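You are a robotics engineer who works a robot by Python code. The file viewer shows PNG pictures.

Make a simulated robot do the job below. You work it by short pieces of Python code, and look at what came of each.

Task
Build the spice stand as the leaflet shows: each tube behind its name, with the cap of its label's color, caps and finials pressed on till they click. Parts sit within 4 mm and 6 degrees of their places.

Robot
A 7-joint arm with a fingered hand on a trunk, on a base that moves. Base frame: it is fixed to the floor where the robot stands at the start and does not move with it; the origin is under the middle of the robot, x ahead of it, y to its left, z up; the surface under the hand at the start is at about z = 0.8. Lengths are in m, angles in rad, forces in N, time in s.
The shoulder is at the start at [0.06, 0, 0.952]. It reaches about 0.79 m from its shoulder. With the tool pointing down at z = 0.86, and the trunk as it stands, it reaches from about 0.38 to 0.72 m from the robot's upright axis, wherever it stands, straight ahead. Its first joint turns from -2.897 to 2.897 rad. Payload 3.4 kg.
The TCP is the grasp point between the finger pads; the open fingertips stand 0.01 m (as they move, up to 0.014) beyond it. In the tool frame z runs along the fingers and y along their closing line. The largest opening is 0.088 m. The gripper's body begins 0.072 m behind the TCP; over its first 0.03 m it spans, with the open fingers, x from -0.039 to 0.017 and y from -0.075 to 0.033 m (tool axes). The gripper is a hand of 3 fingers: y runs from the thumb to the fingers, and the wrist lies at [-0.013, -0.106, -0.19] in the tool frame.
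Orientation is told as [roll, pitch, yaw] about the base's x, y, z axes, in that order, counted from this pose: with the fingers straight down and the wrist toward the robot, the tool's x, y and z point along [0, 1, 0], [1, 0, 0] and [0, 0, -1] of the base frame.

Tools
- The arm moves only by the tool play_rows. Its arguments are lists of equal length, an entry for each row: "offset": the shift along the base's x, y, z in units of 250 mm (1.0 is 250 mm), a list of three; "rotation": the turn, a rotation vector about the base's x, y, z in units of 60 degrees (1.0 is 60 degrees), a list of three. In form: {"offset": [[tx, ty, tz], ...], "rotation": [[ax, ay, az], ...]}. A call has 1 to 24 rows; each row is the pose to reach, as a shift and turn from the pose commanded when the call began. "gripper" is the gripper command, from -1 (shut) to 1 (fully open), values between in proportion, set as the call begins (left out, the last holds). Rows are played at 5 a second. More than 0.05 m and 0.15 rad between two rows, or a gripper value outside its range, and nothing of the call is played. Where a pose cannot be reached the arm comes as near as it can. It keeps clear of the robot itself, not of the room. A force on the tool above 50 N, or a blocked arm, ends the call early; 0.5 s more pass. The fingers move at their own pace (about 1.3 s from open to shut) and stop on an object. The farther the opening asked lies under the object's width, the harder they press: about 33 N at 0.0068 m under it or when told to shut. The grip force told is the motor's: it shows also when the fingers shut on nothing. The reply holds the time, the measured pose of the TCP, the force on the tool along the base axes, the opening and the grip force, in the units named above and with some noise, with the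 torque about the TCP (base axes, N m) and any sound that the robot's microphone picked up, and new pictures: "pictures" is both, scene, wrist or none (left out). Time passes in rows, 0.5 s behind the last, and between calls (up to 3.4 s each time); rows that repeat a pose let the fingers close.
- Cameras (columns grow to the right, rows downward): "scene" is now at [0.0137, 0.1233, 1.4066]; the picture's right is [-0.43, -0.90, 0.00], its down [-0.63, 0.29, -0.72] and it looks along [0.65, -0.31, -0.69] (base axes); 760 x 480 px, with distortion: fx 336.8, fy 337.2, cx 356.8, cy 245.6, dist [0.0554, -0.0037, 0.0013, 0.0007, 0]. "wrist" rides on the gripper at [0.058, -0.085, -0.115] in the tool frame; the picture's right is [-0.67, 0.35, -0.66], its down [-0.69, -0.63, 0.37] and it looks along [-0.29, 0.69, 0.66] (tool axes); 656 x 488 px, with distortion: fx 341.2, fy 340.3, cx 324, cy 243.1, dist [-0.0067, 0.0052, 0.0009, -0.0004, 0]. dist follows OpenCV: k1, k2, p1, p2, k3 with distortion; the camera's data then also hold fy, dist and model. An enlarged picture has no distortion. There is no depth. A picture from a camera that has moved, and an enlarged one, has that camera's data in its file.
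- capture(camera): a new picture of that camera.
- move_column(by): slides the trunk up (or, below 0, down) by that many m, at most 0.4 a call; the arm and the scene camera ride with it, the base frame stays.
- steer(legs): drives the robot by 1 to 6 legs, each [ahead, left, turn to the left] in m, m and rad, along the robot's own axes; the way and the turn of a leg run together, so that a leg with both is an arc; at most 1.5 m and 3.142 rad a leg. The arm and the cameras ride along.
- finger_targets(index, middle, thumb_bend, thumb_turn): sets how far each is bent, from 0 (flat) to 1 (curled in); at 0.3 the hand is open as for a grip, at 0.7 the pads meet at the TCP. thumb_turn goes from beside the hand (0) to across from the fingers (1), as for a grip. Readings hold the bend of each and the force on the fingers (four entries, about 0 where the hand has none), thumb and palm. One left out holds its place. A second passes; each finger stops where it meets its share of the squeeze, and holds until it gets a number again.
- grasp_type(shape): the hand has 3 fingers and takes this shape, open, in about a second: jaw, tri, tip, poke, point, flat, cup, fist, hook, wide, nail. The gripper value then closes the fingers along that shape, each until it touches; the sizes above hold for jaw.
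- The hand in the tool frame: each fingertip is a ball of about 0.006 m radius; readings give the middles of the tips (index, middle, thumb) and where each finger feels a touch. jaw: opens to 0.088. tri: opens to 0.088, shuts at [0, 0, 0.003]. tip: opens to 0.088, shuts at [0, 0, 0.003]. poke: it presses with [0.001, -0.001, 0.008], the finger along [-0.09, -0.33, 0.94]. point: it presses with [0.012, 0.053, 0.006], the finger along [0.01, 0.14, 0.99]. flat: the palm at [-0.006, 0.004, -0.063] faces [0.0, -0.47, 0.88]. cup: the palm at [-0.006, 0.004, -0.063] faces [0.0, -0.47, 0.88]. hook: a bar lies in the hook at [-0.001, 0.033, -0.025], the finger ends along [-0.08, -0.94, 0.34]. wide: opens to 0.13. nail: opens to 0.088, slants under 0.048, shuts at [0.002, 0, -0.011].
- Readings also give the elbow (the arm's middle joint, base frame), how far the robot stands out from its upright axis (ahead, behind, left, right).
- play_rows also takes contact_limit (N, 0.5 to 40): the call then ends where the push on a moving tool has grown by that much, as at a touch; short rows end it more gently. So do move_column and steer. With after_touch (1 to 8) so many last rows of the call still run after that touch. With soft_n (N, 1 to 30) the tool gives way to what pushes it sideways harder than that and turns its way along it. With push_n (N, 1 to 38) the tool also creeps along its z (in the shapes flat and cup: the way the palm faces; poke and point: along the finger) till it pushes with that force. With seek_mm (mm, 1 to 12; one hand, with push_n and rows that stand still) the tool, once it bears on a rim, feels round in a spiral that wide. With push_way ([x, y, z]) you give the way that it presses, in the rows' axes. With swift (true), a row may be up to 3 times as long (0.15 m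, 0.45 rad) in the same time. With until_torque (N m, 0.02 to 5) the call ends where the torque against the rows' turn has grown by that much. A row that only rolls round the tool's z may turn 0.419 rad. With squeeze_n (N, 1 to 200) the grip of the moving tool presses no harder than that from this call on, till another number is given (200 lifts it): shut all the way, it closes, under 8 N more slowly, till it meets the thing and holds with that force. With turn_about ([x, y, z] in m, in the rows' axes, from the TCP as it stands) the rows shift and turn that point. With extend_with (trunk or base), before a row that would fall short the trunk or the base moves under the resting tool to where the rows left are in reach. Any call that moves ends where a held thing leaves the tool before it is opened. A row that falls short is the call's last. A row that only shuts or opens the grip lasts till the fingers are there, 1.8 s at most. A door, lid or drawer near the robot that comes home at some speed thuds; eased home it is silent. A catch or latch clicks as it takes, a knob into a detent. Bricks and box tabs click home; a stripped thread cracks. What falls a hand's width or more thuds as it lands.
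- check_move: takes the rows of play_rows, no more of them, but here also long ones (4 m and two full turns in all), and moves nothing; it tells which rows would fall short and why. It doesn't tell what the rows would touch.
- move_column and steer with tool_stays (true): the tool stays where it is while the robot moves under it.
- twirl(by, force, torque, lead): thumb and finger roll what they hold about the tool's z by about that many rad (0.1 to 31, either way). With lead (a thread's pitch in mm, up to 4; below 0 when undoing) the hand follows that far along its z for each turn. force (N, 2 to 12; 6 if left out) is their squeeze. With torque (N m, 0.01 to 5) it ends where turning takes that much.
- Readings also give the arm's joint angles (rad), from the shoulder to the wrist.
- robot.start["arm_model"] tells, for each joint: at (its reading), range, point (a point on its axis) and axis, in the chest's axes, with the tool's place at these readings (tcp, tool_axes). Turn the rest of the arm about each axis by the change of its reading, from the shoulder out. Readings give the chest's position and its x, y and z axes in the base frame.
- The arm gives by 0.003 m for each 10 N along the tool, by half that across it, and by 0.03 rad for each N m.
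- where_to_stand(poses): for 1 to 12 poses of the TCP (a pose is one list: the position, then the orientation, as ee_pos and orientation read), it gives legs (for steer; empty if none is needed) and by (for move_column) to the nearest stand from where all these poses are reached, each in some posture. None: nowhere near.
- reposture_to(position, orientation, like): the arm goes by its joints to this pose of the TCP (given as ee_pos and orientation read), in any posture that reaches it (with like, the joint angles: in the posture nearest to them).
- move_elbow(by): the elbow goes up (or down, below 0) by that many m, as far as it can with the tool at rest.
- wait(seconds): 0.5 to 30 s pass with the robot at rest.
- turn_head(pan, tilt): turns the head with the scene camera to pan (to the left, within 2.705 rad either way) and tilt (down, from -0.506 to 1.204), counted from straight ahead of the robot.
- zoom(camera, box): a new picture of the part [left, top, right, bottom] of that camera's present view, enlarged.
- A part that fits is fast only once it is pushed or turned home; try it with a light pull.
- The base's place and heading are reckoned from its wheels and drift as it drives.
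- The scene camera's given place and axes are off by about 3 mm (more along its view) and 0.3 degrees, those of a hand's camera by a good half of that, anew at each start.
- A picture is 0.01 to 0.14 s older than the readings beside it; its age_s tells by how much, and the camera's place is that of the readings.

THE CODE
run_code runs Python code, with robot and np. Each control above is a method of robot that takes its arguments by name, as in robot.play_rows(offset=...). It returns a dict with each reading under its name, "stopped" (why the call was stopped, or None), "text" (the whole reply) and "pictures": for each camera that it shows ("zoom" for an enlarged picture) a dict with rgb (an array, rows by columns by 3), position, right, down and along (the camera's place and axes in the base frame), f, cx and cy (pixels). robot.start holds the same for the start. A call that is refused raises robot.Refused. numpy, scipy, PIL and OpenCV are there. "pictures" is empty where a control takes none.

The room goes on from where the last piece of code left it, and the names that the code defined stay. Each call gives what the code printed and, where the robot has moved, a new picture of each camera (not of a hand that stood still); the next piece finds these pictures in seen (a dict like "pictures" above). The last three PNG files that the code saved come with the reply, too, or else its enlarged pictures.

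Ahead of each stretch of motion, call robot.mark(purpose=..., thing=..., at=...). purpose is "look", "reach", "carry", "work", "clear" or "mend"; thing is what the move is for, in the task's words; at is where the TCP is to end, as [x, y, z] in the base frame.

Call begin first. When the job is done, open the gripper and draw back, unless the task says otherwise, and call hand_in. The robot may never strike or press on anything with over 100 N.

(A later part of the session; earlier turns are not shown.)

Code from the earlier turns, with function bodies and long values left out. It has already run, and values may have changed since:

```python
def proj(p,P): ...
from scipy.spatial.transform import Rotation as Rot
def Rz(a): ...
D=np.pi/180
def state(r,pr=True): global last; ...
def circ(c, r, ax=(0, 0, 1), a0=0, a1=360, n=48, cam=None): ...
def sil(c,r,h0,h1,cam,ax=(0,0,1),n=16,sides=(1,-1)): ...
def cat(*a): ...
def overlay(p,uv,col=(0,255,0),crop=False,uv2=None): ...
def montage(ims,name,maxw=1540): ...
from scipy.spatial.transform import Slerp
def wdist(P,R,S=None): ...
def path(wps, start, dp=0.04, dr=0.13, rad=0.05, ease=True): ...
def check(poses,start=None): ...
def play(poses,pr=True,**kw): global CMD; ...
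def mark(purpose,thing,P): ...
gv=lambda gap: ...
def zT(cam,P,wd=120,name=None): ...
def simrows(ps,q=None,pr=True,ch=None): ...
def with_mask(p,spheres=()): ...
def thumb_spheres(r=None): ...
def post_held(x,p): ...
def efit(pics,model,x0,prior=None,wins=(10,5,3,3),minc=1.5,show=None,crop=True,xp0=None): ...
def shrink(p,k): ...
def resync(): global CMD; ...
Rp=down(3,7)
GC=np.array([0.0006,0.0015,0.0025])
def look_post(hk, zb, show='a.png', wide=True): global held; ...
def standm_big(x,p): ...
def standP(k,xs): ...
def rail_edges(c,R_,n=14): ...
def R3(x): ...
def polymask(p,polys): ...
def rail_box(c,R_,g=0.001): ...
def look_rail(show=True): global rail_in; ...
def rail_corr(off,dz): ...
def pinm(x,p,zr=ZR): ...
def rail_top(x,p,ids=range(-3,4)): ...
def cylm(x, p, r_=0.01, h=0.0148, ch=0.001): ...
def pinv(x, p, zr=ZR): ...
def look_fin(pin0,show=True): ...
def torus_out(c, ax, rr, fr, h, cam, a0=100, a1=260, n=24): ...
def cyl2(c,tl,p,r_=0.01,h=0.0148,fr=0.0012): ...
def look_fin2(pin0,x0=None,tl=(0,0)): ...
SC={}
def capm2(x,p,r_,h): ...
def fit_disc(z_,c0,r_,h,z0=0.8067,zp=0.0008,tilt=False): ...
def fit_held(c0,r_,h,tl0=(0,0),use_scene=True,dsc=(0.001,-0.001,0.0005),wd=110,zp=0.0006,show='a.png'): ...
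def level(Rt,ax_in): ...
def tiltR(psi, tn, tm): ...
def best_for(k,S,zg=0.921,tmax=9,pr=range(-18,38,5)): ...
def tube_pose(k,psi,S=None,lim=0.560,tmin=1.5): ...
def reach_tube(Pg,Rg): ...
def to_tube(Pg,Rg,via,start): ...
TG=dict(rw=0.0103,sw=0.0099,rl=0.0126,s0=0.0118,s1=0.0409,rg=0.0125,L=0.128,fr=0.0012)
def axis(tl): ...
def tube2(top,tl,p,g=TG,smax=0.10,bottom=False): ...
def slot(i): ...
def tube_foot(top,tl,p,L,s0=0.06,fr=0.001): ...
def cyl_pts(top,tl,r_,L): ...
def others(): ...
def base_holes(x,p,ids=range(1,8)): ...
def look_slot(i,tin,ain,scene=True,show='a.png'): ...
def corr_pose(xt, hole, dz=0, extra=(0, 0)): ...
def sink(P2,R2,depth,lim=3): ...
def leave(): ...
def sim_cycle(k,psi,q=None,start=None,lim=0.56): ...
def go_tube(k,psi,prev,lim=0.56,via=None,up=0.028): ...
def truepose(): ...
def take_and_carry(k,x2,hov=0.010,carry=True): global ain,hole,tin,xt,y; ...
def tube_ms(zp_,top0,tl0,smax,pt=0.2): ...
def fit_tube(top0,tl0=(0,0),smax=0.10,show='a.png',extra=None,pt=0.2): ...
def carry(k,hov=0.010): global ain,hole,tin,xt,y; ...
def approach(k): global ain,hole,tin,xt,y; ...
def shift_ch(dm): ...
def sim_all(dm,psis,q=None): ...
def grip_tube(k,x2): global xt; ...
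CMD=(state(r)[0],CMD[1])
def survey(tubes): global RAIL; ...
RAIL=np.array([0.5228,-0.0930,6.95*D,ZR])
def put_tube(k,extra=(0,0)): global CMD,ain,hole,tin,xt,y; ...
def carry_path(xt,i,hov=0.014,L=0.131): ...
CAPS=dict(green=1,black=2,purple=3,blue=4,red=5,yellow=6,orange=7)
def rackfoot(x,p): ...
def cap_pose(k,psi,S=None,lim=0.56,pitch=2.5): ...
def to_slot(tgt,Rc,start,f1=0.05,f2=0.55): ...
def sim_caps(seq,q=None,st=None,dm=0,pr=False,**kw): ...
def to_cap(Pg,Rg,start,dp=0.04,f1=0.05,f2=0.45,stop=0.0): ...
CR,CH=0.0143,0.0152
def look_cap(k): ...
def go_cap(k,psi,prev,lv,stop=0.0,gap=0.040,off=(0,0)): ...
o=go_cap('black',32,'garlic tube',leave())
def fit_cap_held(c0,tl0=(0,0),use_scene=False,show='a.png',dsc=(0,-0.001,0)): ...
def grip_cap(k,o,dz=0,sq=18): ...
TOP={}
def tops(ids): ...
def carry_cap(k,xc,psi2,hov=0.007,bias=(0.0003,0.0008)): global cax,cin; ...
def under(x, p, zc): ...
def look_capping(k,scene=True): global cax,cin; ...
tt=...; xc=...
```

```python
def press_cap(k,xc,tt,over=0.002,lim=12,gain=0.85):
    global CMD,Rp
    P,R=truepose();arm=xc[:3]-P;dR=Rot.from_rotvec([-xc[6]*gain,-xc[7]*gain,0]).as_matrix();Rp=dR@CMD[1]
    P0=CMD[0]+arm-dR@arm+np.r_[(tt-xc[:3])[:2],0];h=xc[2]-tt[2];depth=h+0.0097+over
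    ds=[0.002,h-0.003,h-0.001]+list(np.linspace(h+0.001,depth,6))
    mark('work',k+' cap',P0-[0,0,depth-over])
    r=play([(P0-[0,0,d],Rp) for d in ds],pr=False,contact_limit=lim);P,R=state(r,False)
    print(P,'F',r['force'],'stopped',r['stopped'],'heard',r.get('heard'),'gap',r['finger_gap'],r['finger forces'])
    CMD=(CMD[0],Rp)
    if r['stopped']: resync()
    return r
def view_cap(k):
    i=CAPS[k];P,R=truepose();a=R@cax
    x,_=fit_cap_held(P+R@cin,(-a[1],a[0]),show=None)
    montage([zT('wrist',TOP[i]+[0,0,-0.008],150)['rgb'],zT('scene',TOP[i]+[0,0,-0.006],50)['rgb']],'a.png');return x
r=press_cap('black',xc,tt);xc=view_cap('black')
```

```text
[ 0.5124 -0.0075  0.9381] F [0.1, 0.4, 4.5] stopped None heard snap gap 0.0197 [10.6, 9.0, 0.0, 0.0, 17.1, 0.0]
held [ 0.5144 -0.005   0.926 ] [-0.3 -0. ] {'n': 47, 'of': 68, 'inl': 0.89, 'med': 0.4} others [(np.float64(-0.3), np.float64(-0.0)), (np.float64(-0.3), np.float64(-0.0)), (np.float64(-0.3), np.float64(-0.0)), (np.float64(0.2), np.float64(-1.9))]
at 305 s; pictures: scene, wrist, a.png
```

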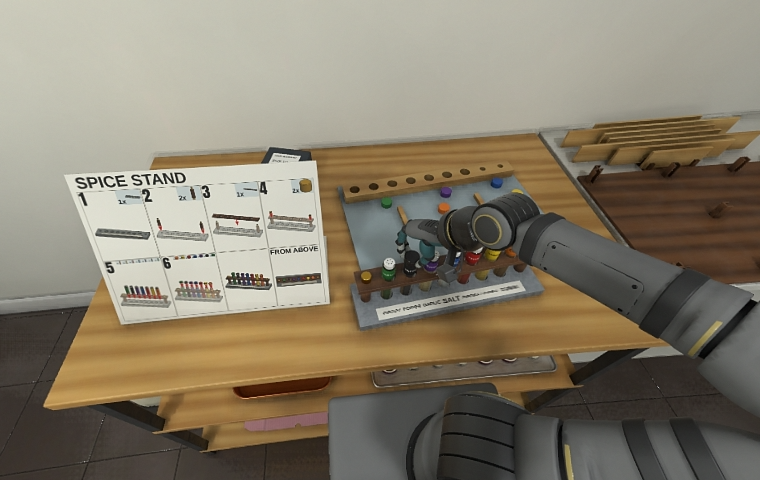

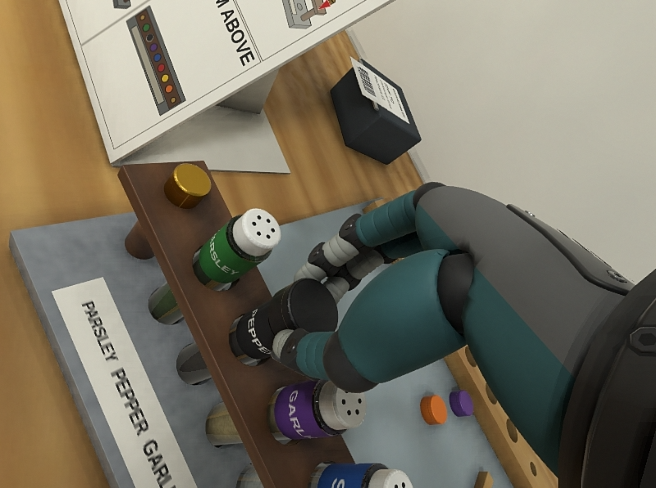

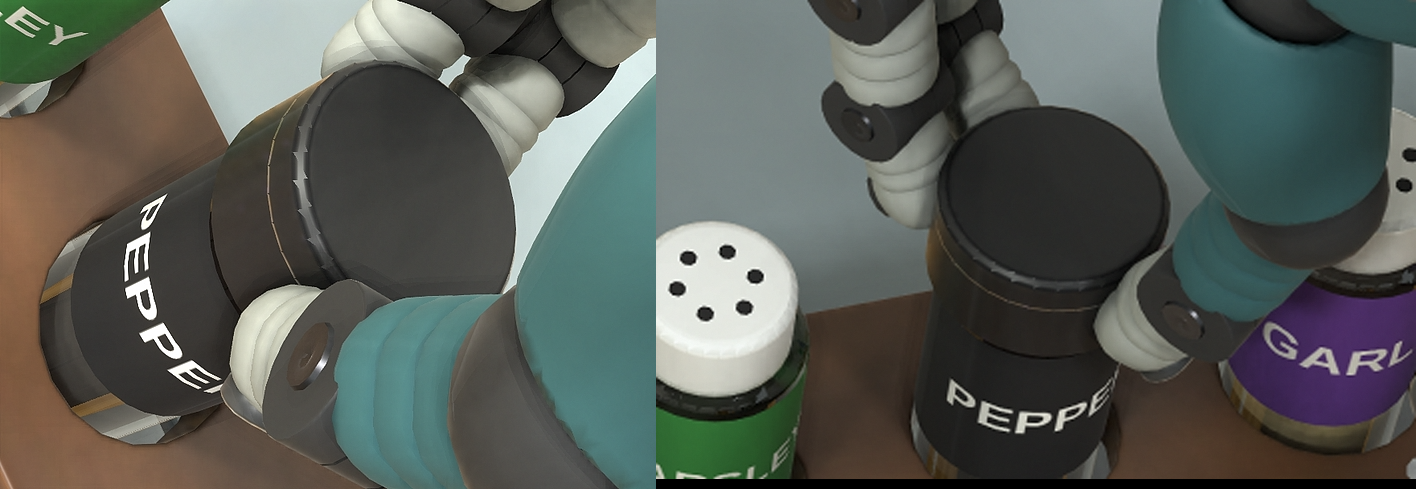

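```python
Pseat=CMD[0].copy()
def tube_z(i):
    z_=with_mask(zT('wrist',TOP[i]+[0,0,-0.02],170),thumb_spheres())
    m_=lambda x,p:cat(sil(np.array(x),TG['rl'],-TG['s1']+0.002,-0.022,p['position'],n=12),circ(np.array(x)-[0,0,TG['s1']],TG['rl'],a0=-75,a1=75,n=24,cam=p['position']))
    return z_,m_
z0_=zT('scene',TOP[2]+[0,0,-0.012],50)['rgb']
mark('work','black cap',Pseat+[0,0,0.0045])
r=play([(Pseat+[0,0,0.002],Rp),(Pseat+[0,0,0.0045],Rp)],contact_limit=8)
z1_=zT('scene',TOP[2]+[0,0,-0.012],50)['rgb'];montage([z0_,z1_],'a.png')
```

```text
t 305.9 TCP [ 0.5117 -0.0071  0.9401] rpy [ 1.7 -2.9 34.6] F [-0.1, 0.2, -1.6] M [-0.02, 0.0, -0.01] gap 0.0196 grip 18.1 stopped None
  q [1.965, 0.916, 2.009, 2.412, -0.691, 0.654, -0.166] elbow [ 0.146 -0.213  1.171] chest [ 0.1336 -0.0203  1.0036] hd -0.12
   {'touch': [[0.0062, 0.0131, 0.0022], [-0.0049, 0.0131, 0.0032], [0.0003, -0.0139, 0.0022]], "joints allow a turn about the tool's z of": [4.189, -3.142]}
  off cmd mm [-0.7 -0.3 -0.3] deg [-0.12 -0.31 -0.36]
at 306 s; pictures: scene, wrist, a.png
```

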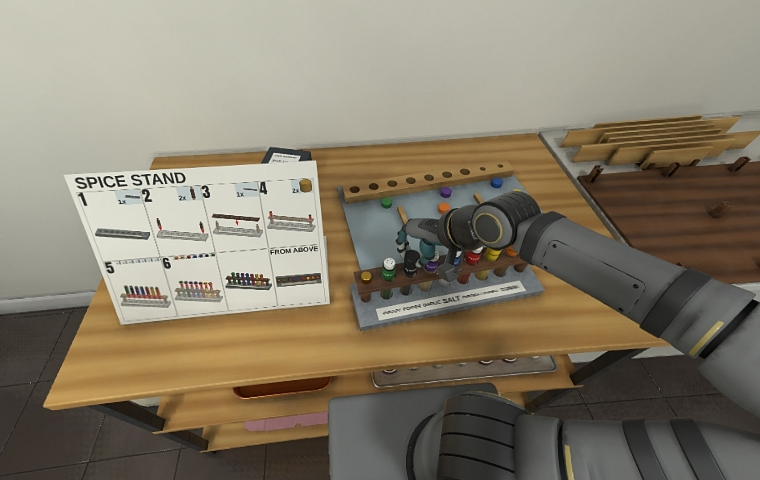

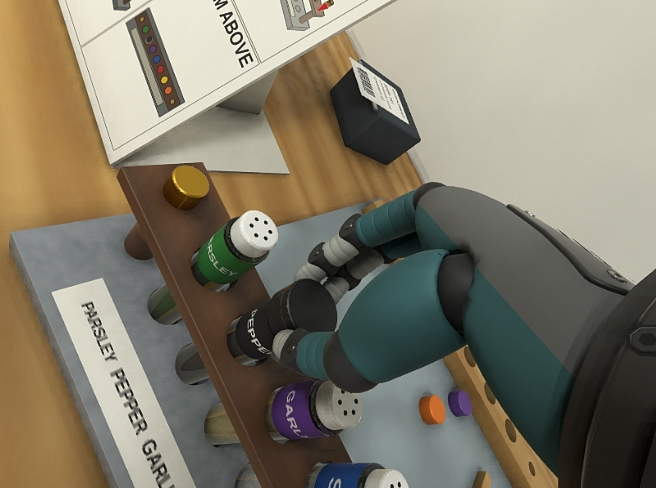

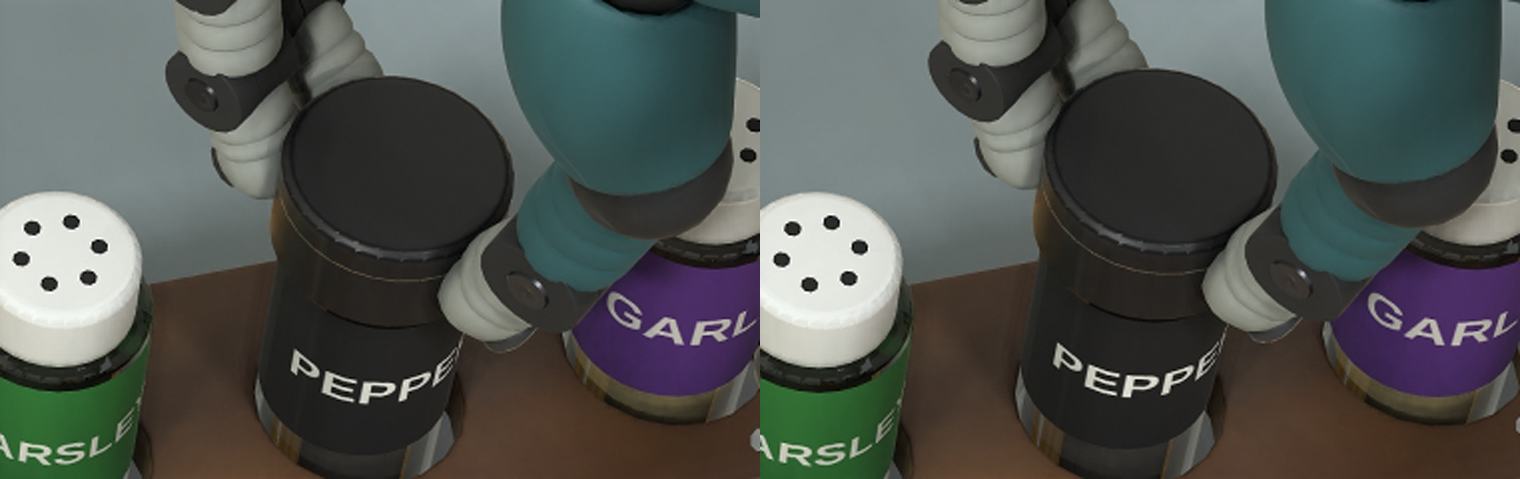

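```python
mark('work','black cap',Pseat+[0,0,0.0015]);r=play([(Pseat+[0,0,0.0015],Rp)],pr=False);print(r['force'])
def leave_cap(unload=0.0):
    U=CMD[0]+[0,0,unload];Ru=CMD[1];return [(U,Ru),(U+[0,0,0.001],Ru),(U+[0,0,0.009],Ru),(U+[0,0,0.022],Ru)]
o=go_cap('green',-77,'black cap',leave_cap(),stop=0.013,gap=0.039,off=(-0.001,0))
```

```text
[-0.4, -0.1, 2.6]
tilt 1.5 min q2 0.44 min q6 0.45 max dq 0.27 end [-0.03  1.2   0.52  0.72 -1.19  1.44  1.87]
check: every row is in reach
left [0.0, -0.4, 0.2] None None 0.0391
t 314.6 TCP [ 0.7812 -0.0074  0.8334] rpy [  1.2  -2.6 -77.2] F [0.3, 0.2, 0.8] M [0.01, 0.01, -0.01] gap 0.0391 grip 0.1 stopped None
  q [-0.084, 1.182, 0.365, 0.709, -1.051, 1.405, 1.841] elbow [0.447 0.012 1.073] chest [ 0.1359 -0.0188  1.0036] hd -0.12
   {"joints allow a turn about the tool's z of": [0.0, -2.618]}
  off cmd mm [-1.  -0.3 -0.1] deg [-0.19  0.26 -0.17]
cap [ 0.7839 -0.0099  0.8063] {'n': 59, 'of': 68, 'inl': 0.85, 'med': 0.38} grip point off mm, world [  0.9  -2.4 -14.9] tool [ 0.   1.8 15. ]
at 315 s; pictures: scene, wrist, b.png, a.png
```

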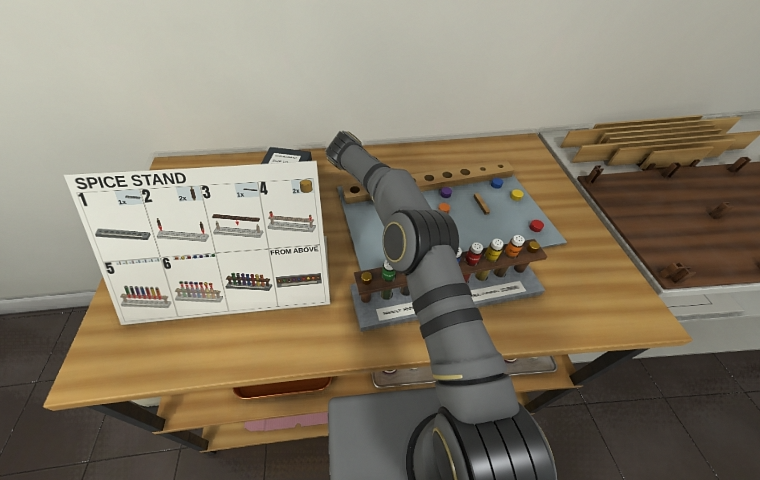

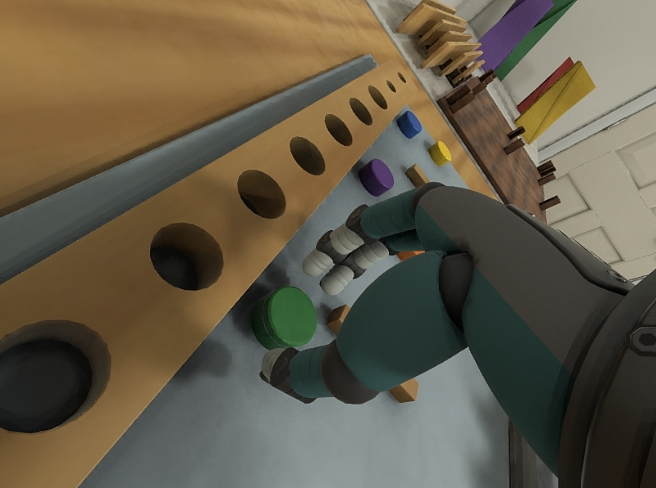

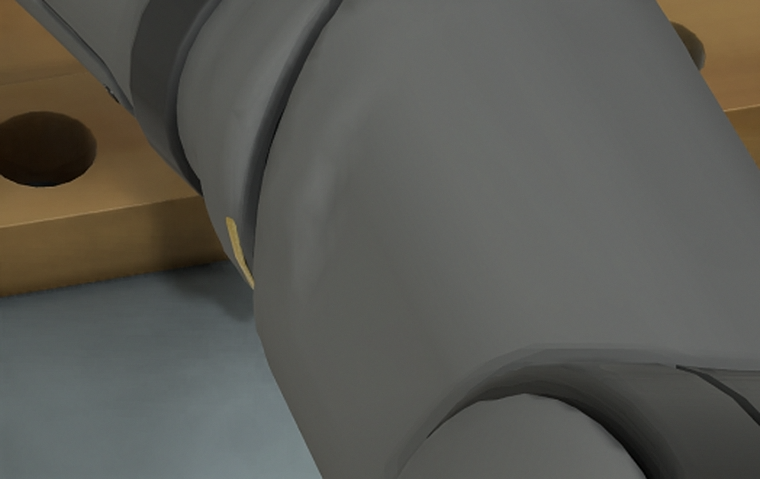

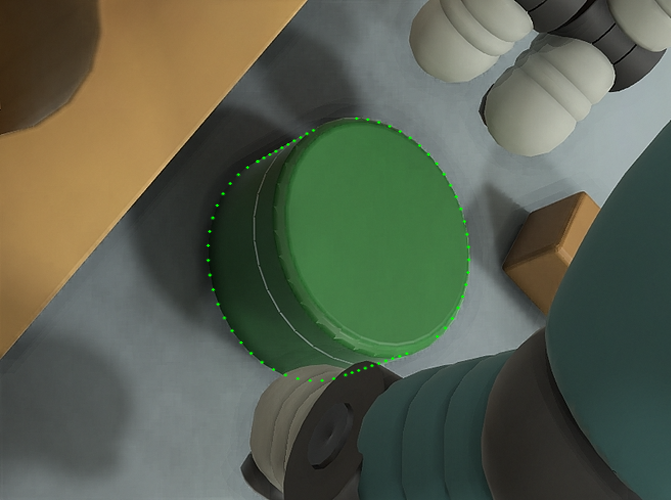

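```python
def settle_cap(k,o,away=0.0005):
    global CMD
    x,d=o;Pg=CMD[0]+d+[-away,0,0.0012];Rg=CMD[1];h=CMD[0][2]-Pg[2]
    mark('reach',k+' cap',Pg)
    r=play([(Pg+[0,0,z_],Rg) for z_ in (h-0.003,h*0.5,0.002,0)],pr=False,contact_limit=3);print(r['force'],r['stopped'],r.get('touch'))
    if r['stopped']:
        CMD=(CMD[0],Rg);resync()
    return look_cap(k),not r['stopped']
o,ok=settle_cap('green',o)
if ok: xc=grip_cap('green',o)
```

```text
[-0.5, 0.2, 0.3] None None
cap [ 0.7837 -0.0093  0.8053] {'n': 63, 'of': 68, 'inl': 0.9, 'med': 0.45} grip point off mm, world [ 0.3  0.3 -1.3] tool [ 0.4 -0.3  1.3]
grip 0.0202 12.9 [6.1, 6.0, 0.0, 0.0, 12.4, 0.1] [-0.2, 0.4, -0.4] 317.4 [[0.0082, 0.0153, 0.0031], [-0.0067, 0.0161, 0.0032], [-0.0007, -0.0189, 0.0036]] [[0.0076, 0.012, 0.0025], [-0.0059, 0.0128, 0.0026], [-0.0005, -0.0151, 0.0025]]
held [ 0.7831 -0.0094  0.8062] [-2.2  0.1] {'n': 47, 'of': 68, 'inl': 0.83, 'med': 0.39} others [(np.float64(-2.2), np.float64(0.1)), (np.float64(-0.4), np.float64(-0.2)), (np.float64(-0.3), np.float64(-0.2)), (np.float64(-1.8), np.float64(4.2))]
at 317 s; pictures: scene, wrist, a.png
```

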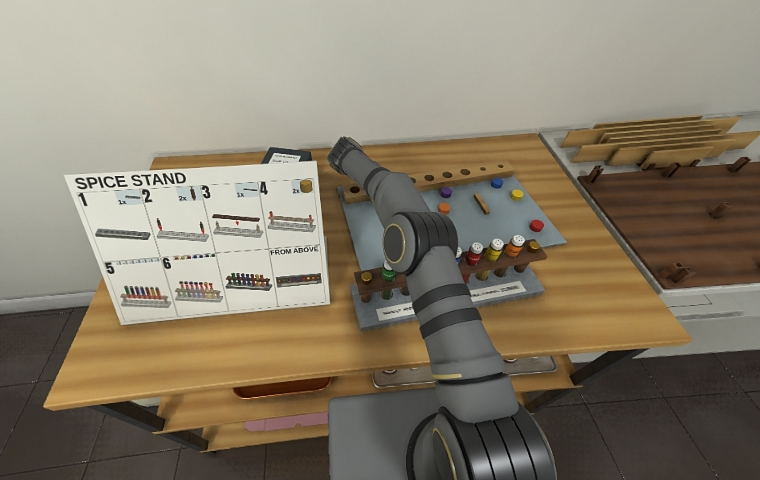

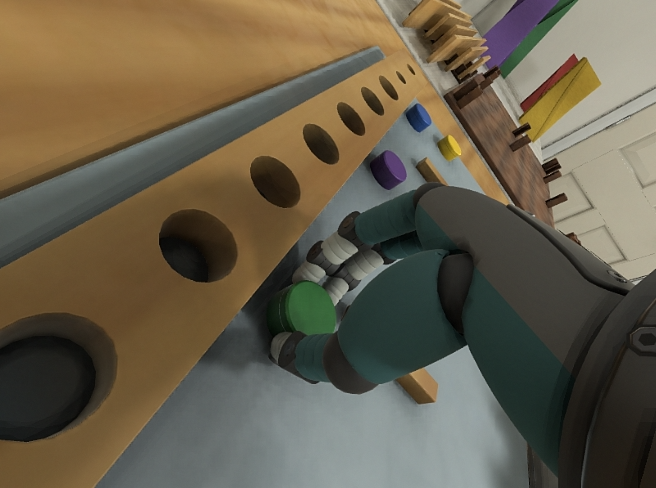

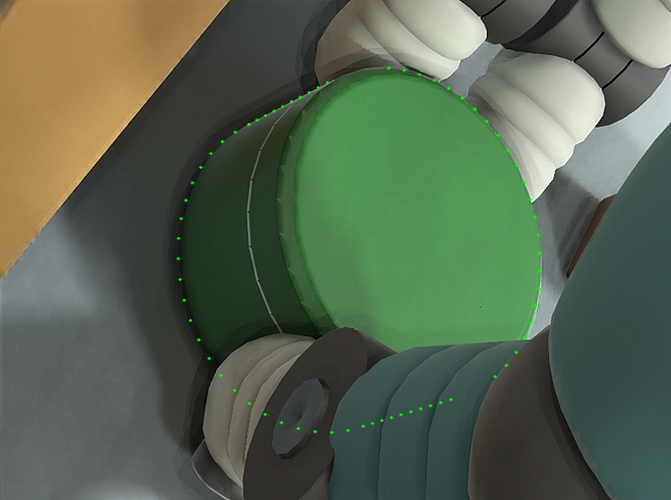

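```python
xc[6:8]=np.array([-0.3,-0.2])*D
if carry_cap('green',xc,42,bias=(0.001,0.0012)): xc,tt=look_capping('green')
```

```text
min q2 0.39 min q6 0.4 max dq 0.28 end [ 1.83  0.94  2.07  2.39 -0.71  0.72 -0.12] near 0.2669715805397029
check: every row is in reach
t 322.3 TCP [0.5071 0.0357 0.9555] rpy [ 0.6 -2.3 41.7] F [0.5, 0.3, 0.2] M [0.03, -0.01, -0.04] gap 0.0196 grip 13.0 stopped None
  q [1.878, 0.866, 2.08, 2.393, -0.611, 0.67, -0.195] elbow [ 0.168 -0.206  1.186] chest [ 0.1339 -0.0189  1.0047] hd -0.12
   {'touch': [[0.0064, 0.0119, 0.0025], [-0.0065, 0.0127, 0.0027], [0.0006, -0.0145, 0.003]], "joints allow a turn about the tool's z of": [4.189, -3.142]}
  off cmd mm [-0.6 -0.8  0.1] deg [-0.38 -0.33 -0.31]
held [0.5088 0.0366 0.9445] [-1.7 -1. ] {'n': 48, 'of': 68, 'inl': 0.9, 'med': 0.23} others [(np.float64(-1.7), np.float64(-1.0)), (np.float64(-0.5), np.float64(-4.2)), (np.float64(-0.3), np.float64(-6.4)), (np.float64(-4.8), np.float64(-0.3))]
tube [0.5076 0.038  0.9368] {'n': 81, 'of': 90, 'inl': 0.95, 'med': 0.13} tube-cap mm [-1.2  1.4 -7.8]
 scene tube-cap mm [-1.3  1.8] {'n': 59, 'of': 68, 'inl': 0.75, 'med': 0.41} {'n': 76, 'of': 90, 'inl': 0.89, 'med': 0.33}
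at 322 s; pictures: scene, wrist, a.png
```

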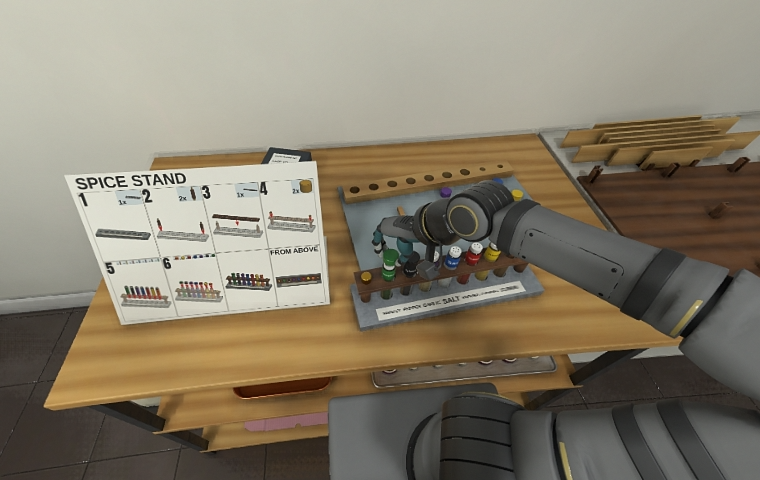

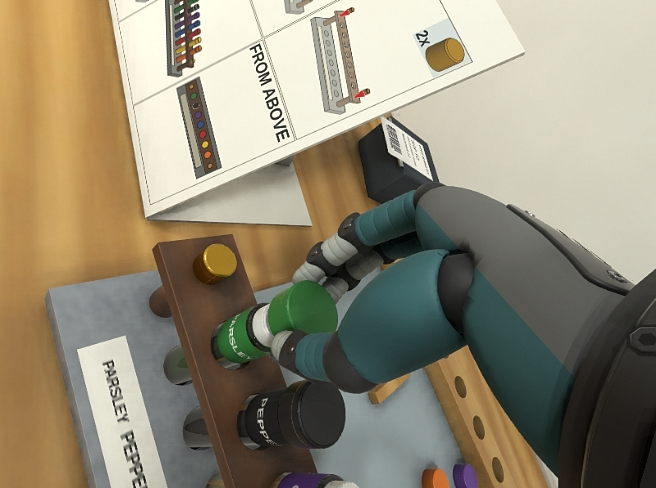

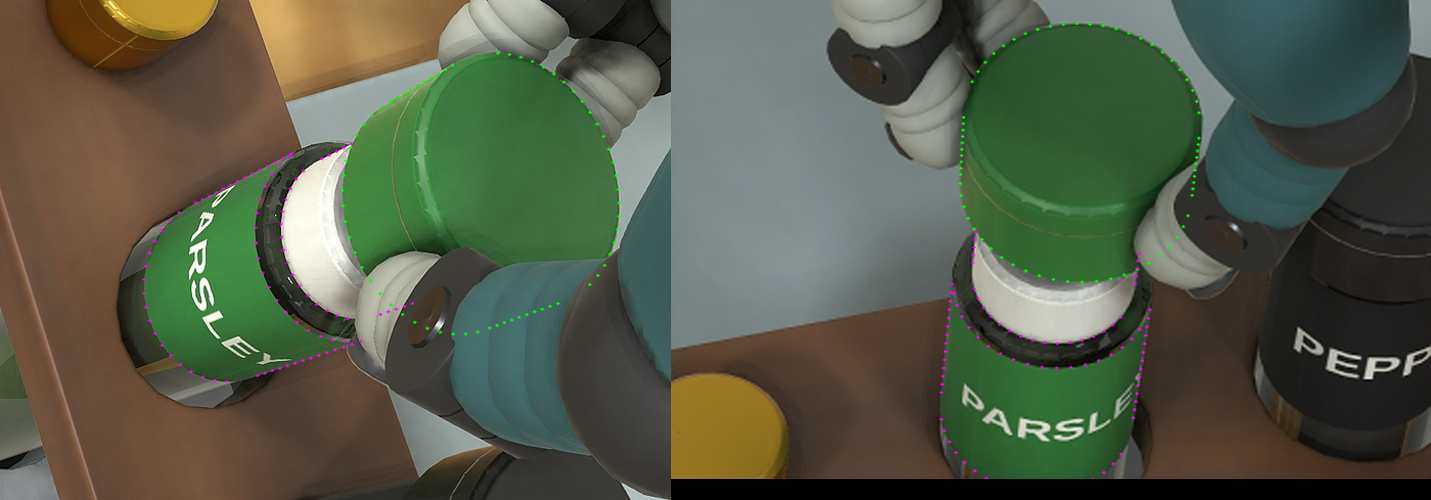

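```python
r=press_cap('green',xc,tt,over=0.0025);xc=view_cap('green')
```

```text
[0.5066 0.0365 0.9384] F [-0.5, 0.9, 5.9] stopped None heard snap gap 0.0194 [8.8, 8.0, 0.0, 0.0, 16.4, 0.1]
held [0.5073 0.0378 0.9259] [-0.7  0.3] {'n': 47, 'of': 68, 'inl': 0.94, 'med': 0.27} others [(np.float64(-0.8), np.float64(0.2)), (np.float64(-0.8), np.float64(0.3)), (np.float64(0.0), np.float64(-1.8)), (np.float64(-0.0), np.float64(-1.8))]
at 325 s; pictures: scene, wrist, a.png
```

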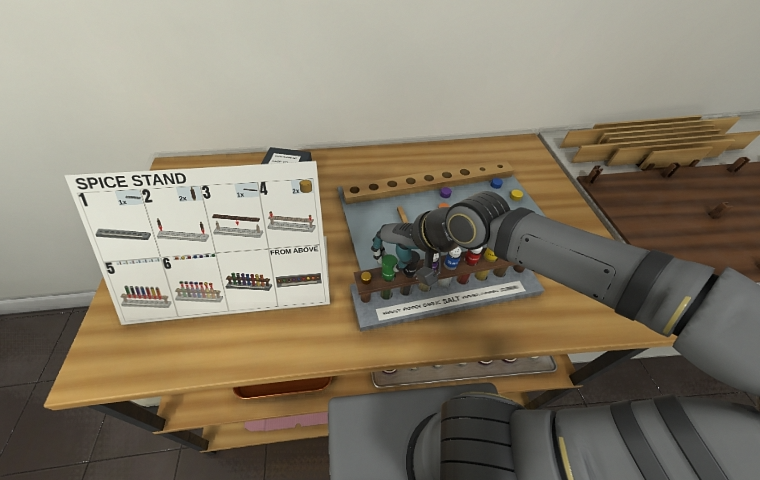

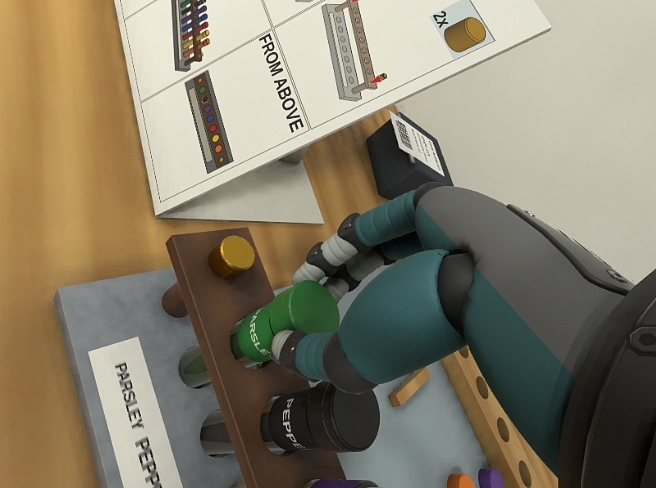

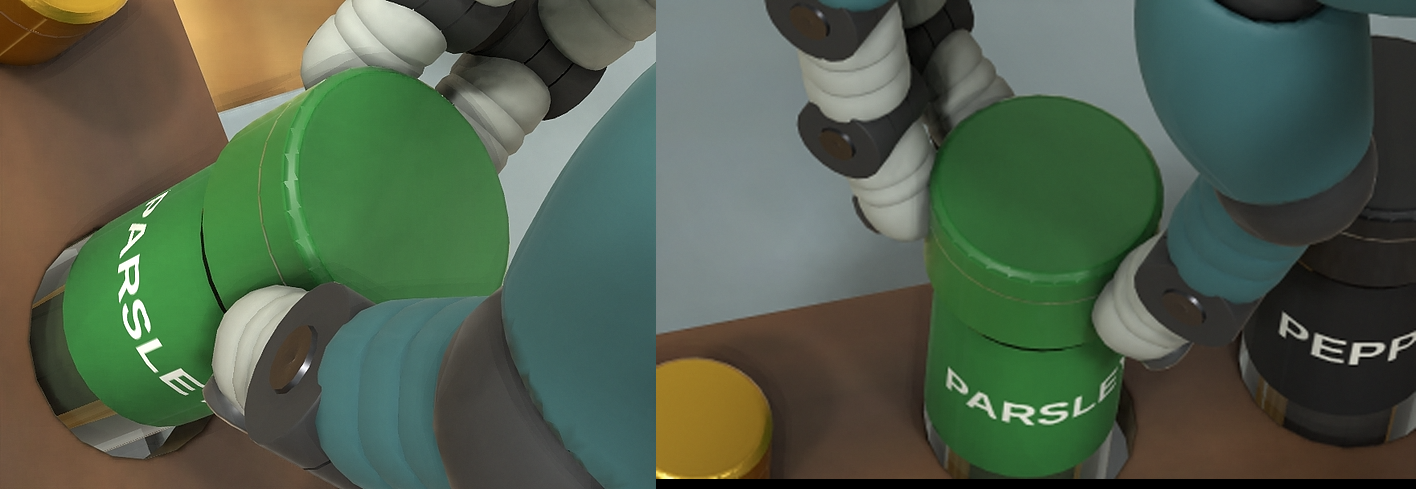

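```python
o=go_cap('purple',-78,'green cap',leave_cap(0.002),stop=0.013,gap=0.039,off=(-0.001,0))
```

```text
tilt 5.5 min q2 0.58 min q6 0.43 max dq 0.25 end [ 0.21  1.19  0.36  0.72 -1.11  1.17  1.7 ]
check: every row is in reach
left [0.4, 0.8, 0.1] None None 0.0373
t 331.0 TCP [ 0.8046 -0.1722  0.8341] rpy [  5.1  -4.2 -78.5] F [-0.7, -0.4, -0.5] M [0.03, -0.01, -0.01] gap 0.0375 grip 0.0 stopped None
  q [0.15, 1.169, 0.202, 0.717, -0.96, 1.133, 1.676] elbow [ 0.444 -0.05   1.075] chest [ 0.1331 -0.0187  1.0031] hd -0.12
   {"joints allow a turn about the tool's z of": [0.0, -2.094]}
  off cmd mm [-0.1  0.8  0.7] deg [-0.17  0.16 -0.25]
cap [ 0.806  -0.1747  0.8062] {'n': 57, 'of': 68, 'inl': 0.79, 'med': 0.39} grip point off mm, world [  1.1  -2.  -15.5] tool [-0.7  1.  15.6]
at 331 s; pictures: scene, wrist, b.png, a.png
```

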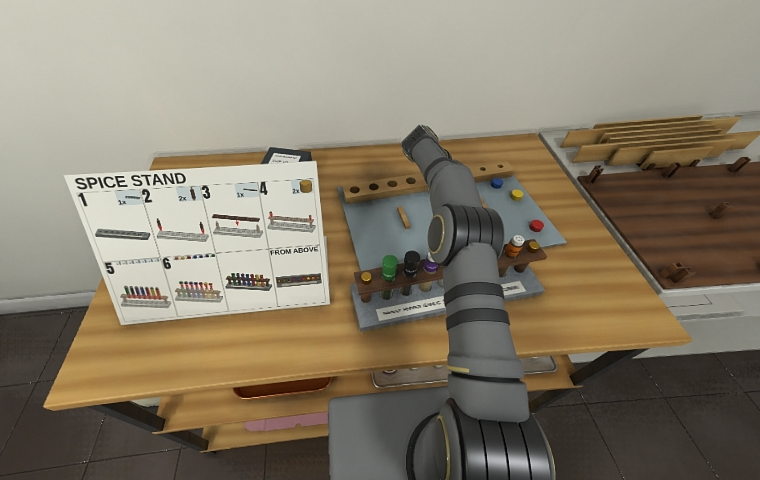

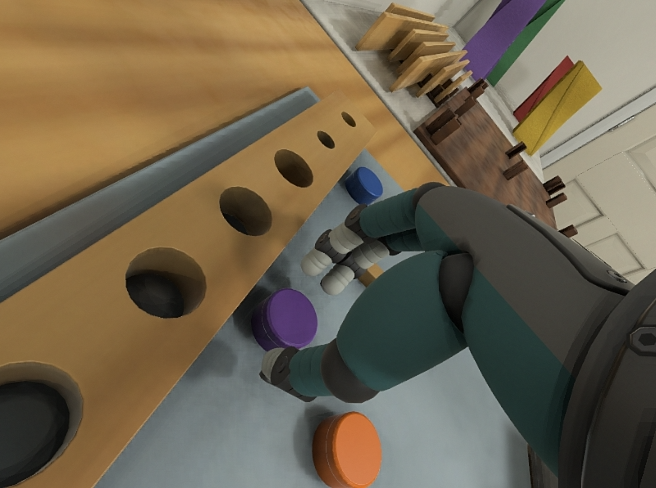

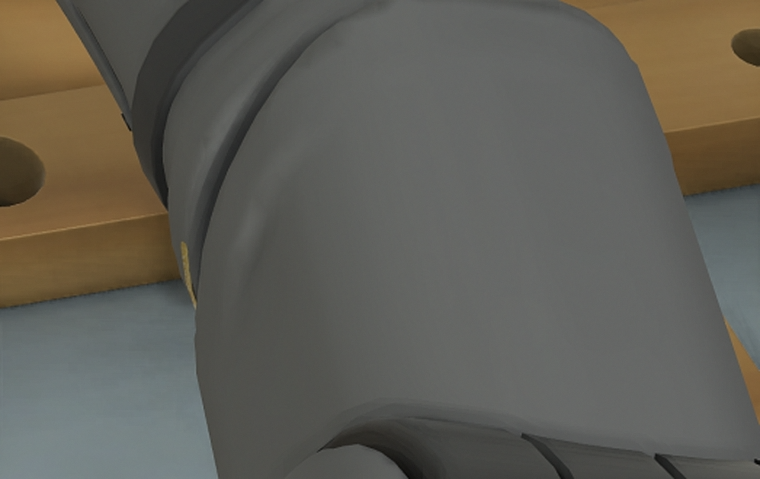

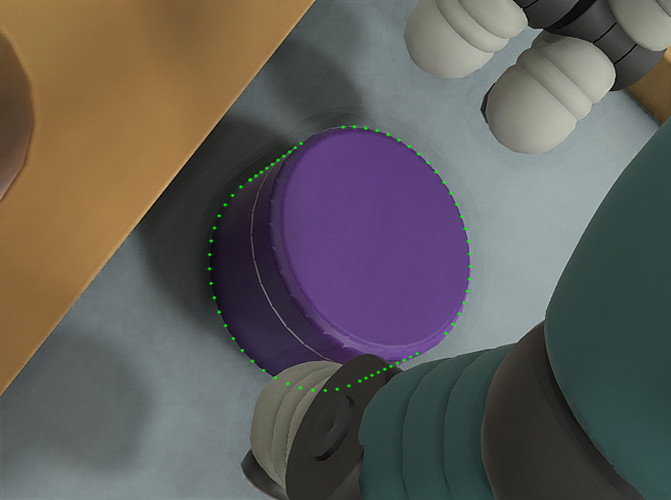

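```python
o,ok=settle_cap('purple',o)
if ok: xc=grip_cap('purple',o)
```

```text
[-0.2, -1.1, 0.3] None [None, None, [-0.0049, -0.0291, 0.0104]]
cap [ 0.8074 -0.1764  0.806 ] {'n': 62, 'of': 68, 'inl': 0.77, 'med': 0.43} grip point off mm, world [ 0.7  0.1 -1.3] tool [ 0.6 -0.   1.3]
grip 0.0204 17.7 [9.0, 7.2, 0.0, 0.1, 16.1, 0.1] [-0.1, 0.0, 0.3] 333.7 [[0.0071, 0.0161, 0.0021], [-0.0081, 0.0151, 0.0039], [-0.0007, -0.0171, 0.001]] [[0.0051, 0.0123, 0.0027], [-0.0062, 0.0124, 0.0025], [0.0004, -0.0146, 0.0014]]
held [ 0.8068 -0.1779  0.8065] [-1.   0.5] {'n': 48, 'of': 68, 'inl': 0.92, 'med': 0.34} others [(np.float64(-1.1), np.float64(0.4)), (np.float64(-1.1), np.float64(0.5)), (np.float64(-7.7), np.float64(1.4)), (np.float64(-2.0), np.float64(0.2))]
at 334 s; pictures: scene, wrist, a.png
```

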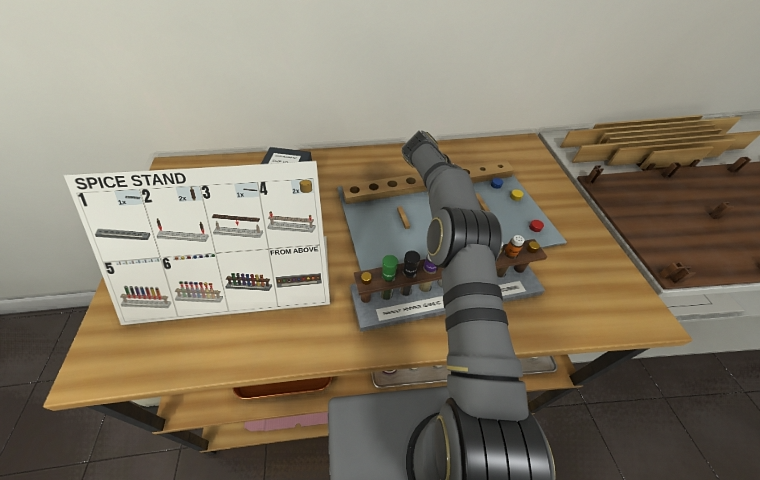

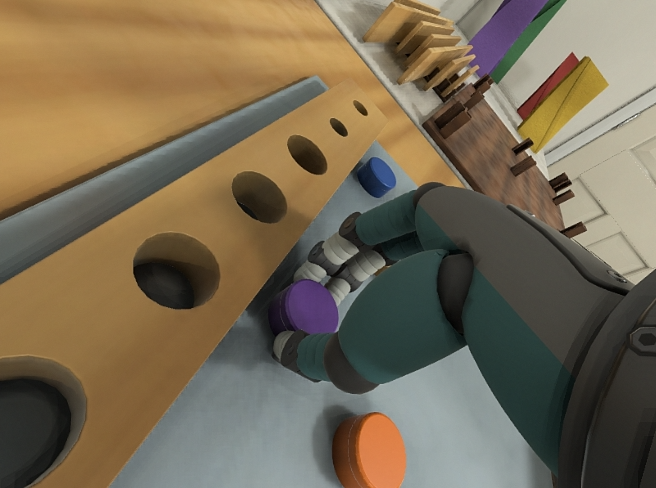

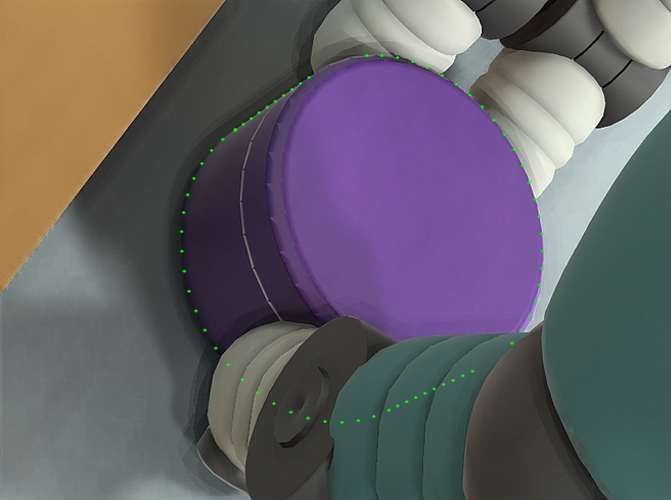

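```python
if carry_cap('purple',xc,25,bias=(0.001,0.0014)): xc,tt=look_capping('purple')
```

```text
min q2 0.52 min q6 0.39 max dq 0.27 end [ 2.07  0.93  2.    2.35 -0.62  0.7  -0.17] near 0.2785805496786571
check: every row is in reach
t 338.5 TCP [ 0.5165 -0.0502  0.9566] rpy [ 5.4 -3.2 24.5] F [-0.2, 0.0, -0.8] M [0.01, -0.03, 0.03] gap 0.0198 grip 17.7 stopped None
  q [2.133, 0.84, 2.023, 2.354, -0.489, 0.653, -0.267] elbow [ 0.121 -0.188  1.192] chest [ 0.1334 -0.0193  1.0048] hd -0.12
   {'touch': [[0.0063, 0.0127, 0.003], [-0.0073, 0.0133, 0.0021], [-0.0002, -0.0139, 0.0019]], "joints allow a turn about the tool's z of": [4.014, -3.142]}
  off cmd mm [ 0.5 -0.6  1.3] deg [-0.28 -0.12 -0.45]
held [ 0.5172 -0.0483  0.9456] [0.7 0.1] {'n': 46, 'of': 68, 'inl': 0.96, 'med': 0.37} others [(np.float64(0.7), np.float64(0.1)), (np.float64(0.7), np.float64(0.1)), (np.float64(0.7), np.float64(-0.3)), (np.float64(0.7), np.float64(-0.3))]
tube [ 0.5174 -0.0482  0.9372] {'n': 73, 'of': 90, 'inl': 0.99, 'med': 0.16} tube-cap mm [ 0.2  0.1 -8.4]
 scene tube-cap mm [0.  0.4] {'n': 60, 'of': 68, 'inl': 0.73, 'med': 0.56} {'n': 73, 'of': 90, 'inl': 0.75, 'med': 0.38}
at 339 s; pictures: scene, wrist, a.png
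```

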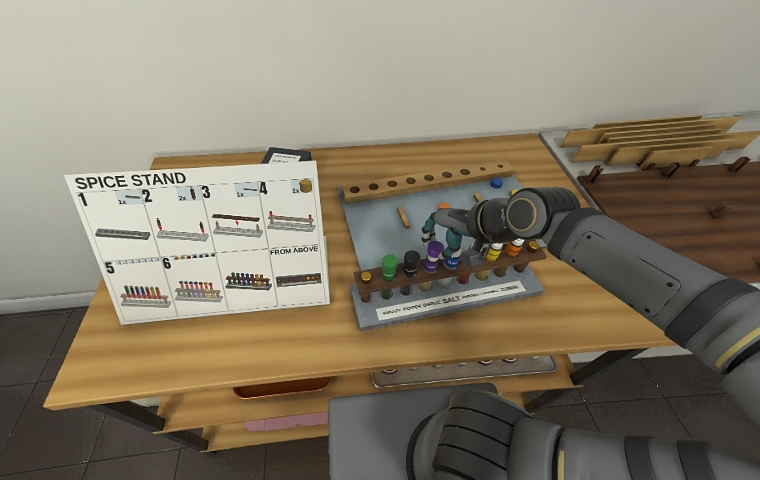

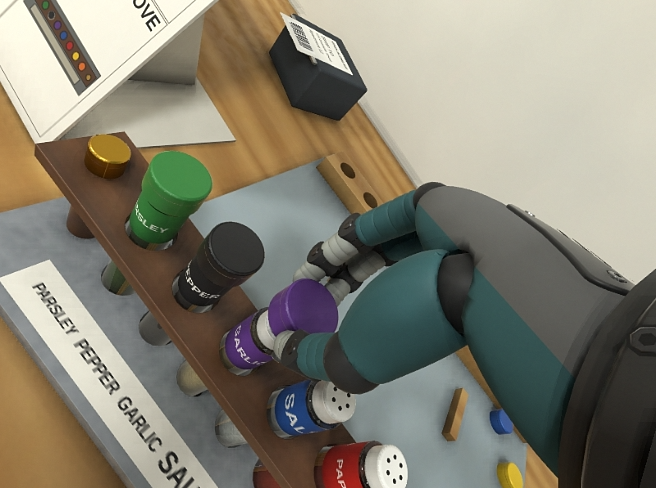

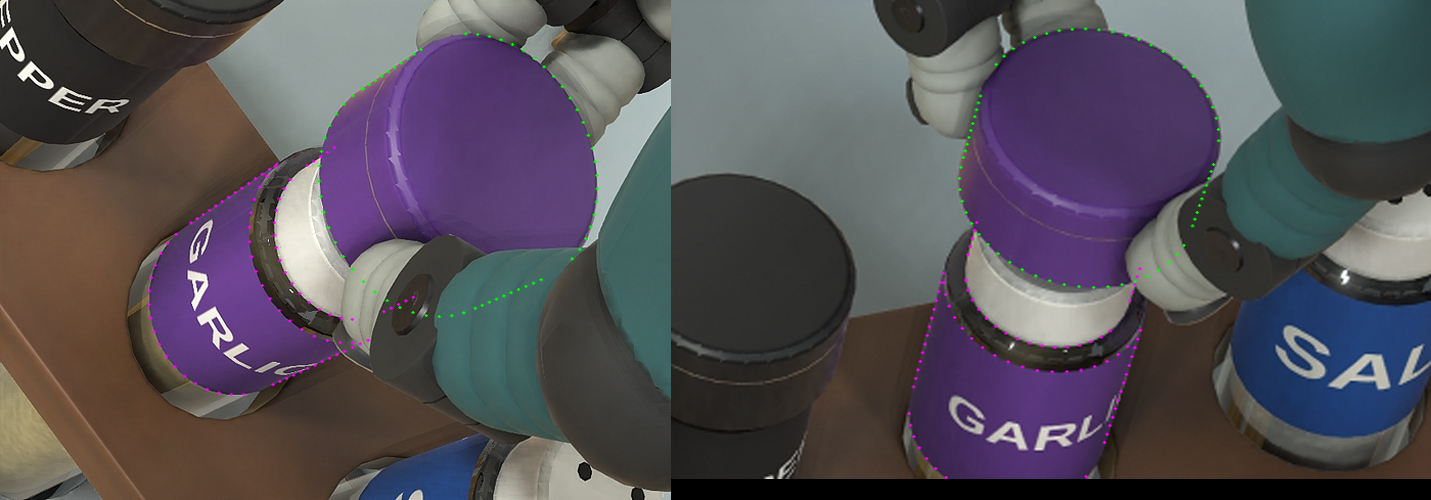

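```python
r=press_cap('purple',xc,tt,over=0.0025);xc=view_cap('purple')
```

```text
[ 0.5162 -0.0496  0.9377] F [-1.3, 1.0, 6.7] stopped None heard snap gap 0.0197 [10.2, 7.6, 0.0, 0.0, 17.3, 0.0]
held [ 0.5191 -0.0487  0.926 ] [0.3 1. ] {'n': 47, 'of': 68, 'inl': 0.94, 'med': 0.27} others [(np.float64(0.3), np.float64(1.0)), (np.float64(0.4), np.float64(-0.6)), (np.float64(0.4), np.float64(-0.6)), (np.float64(0.4), np.float64(-0.6))]
at 341 s; pictures: scene, wrist, a.png
```

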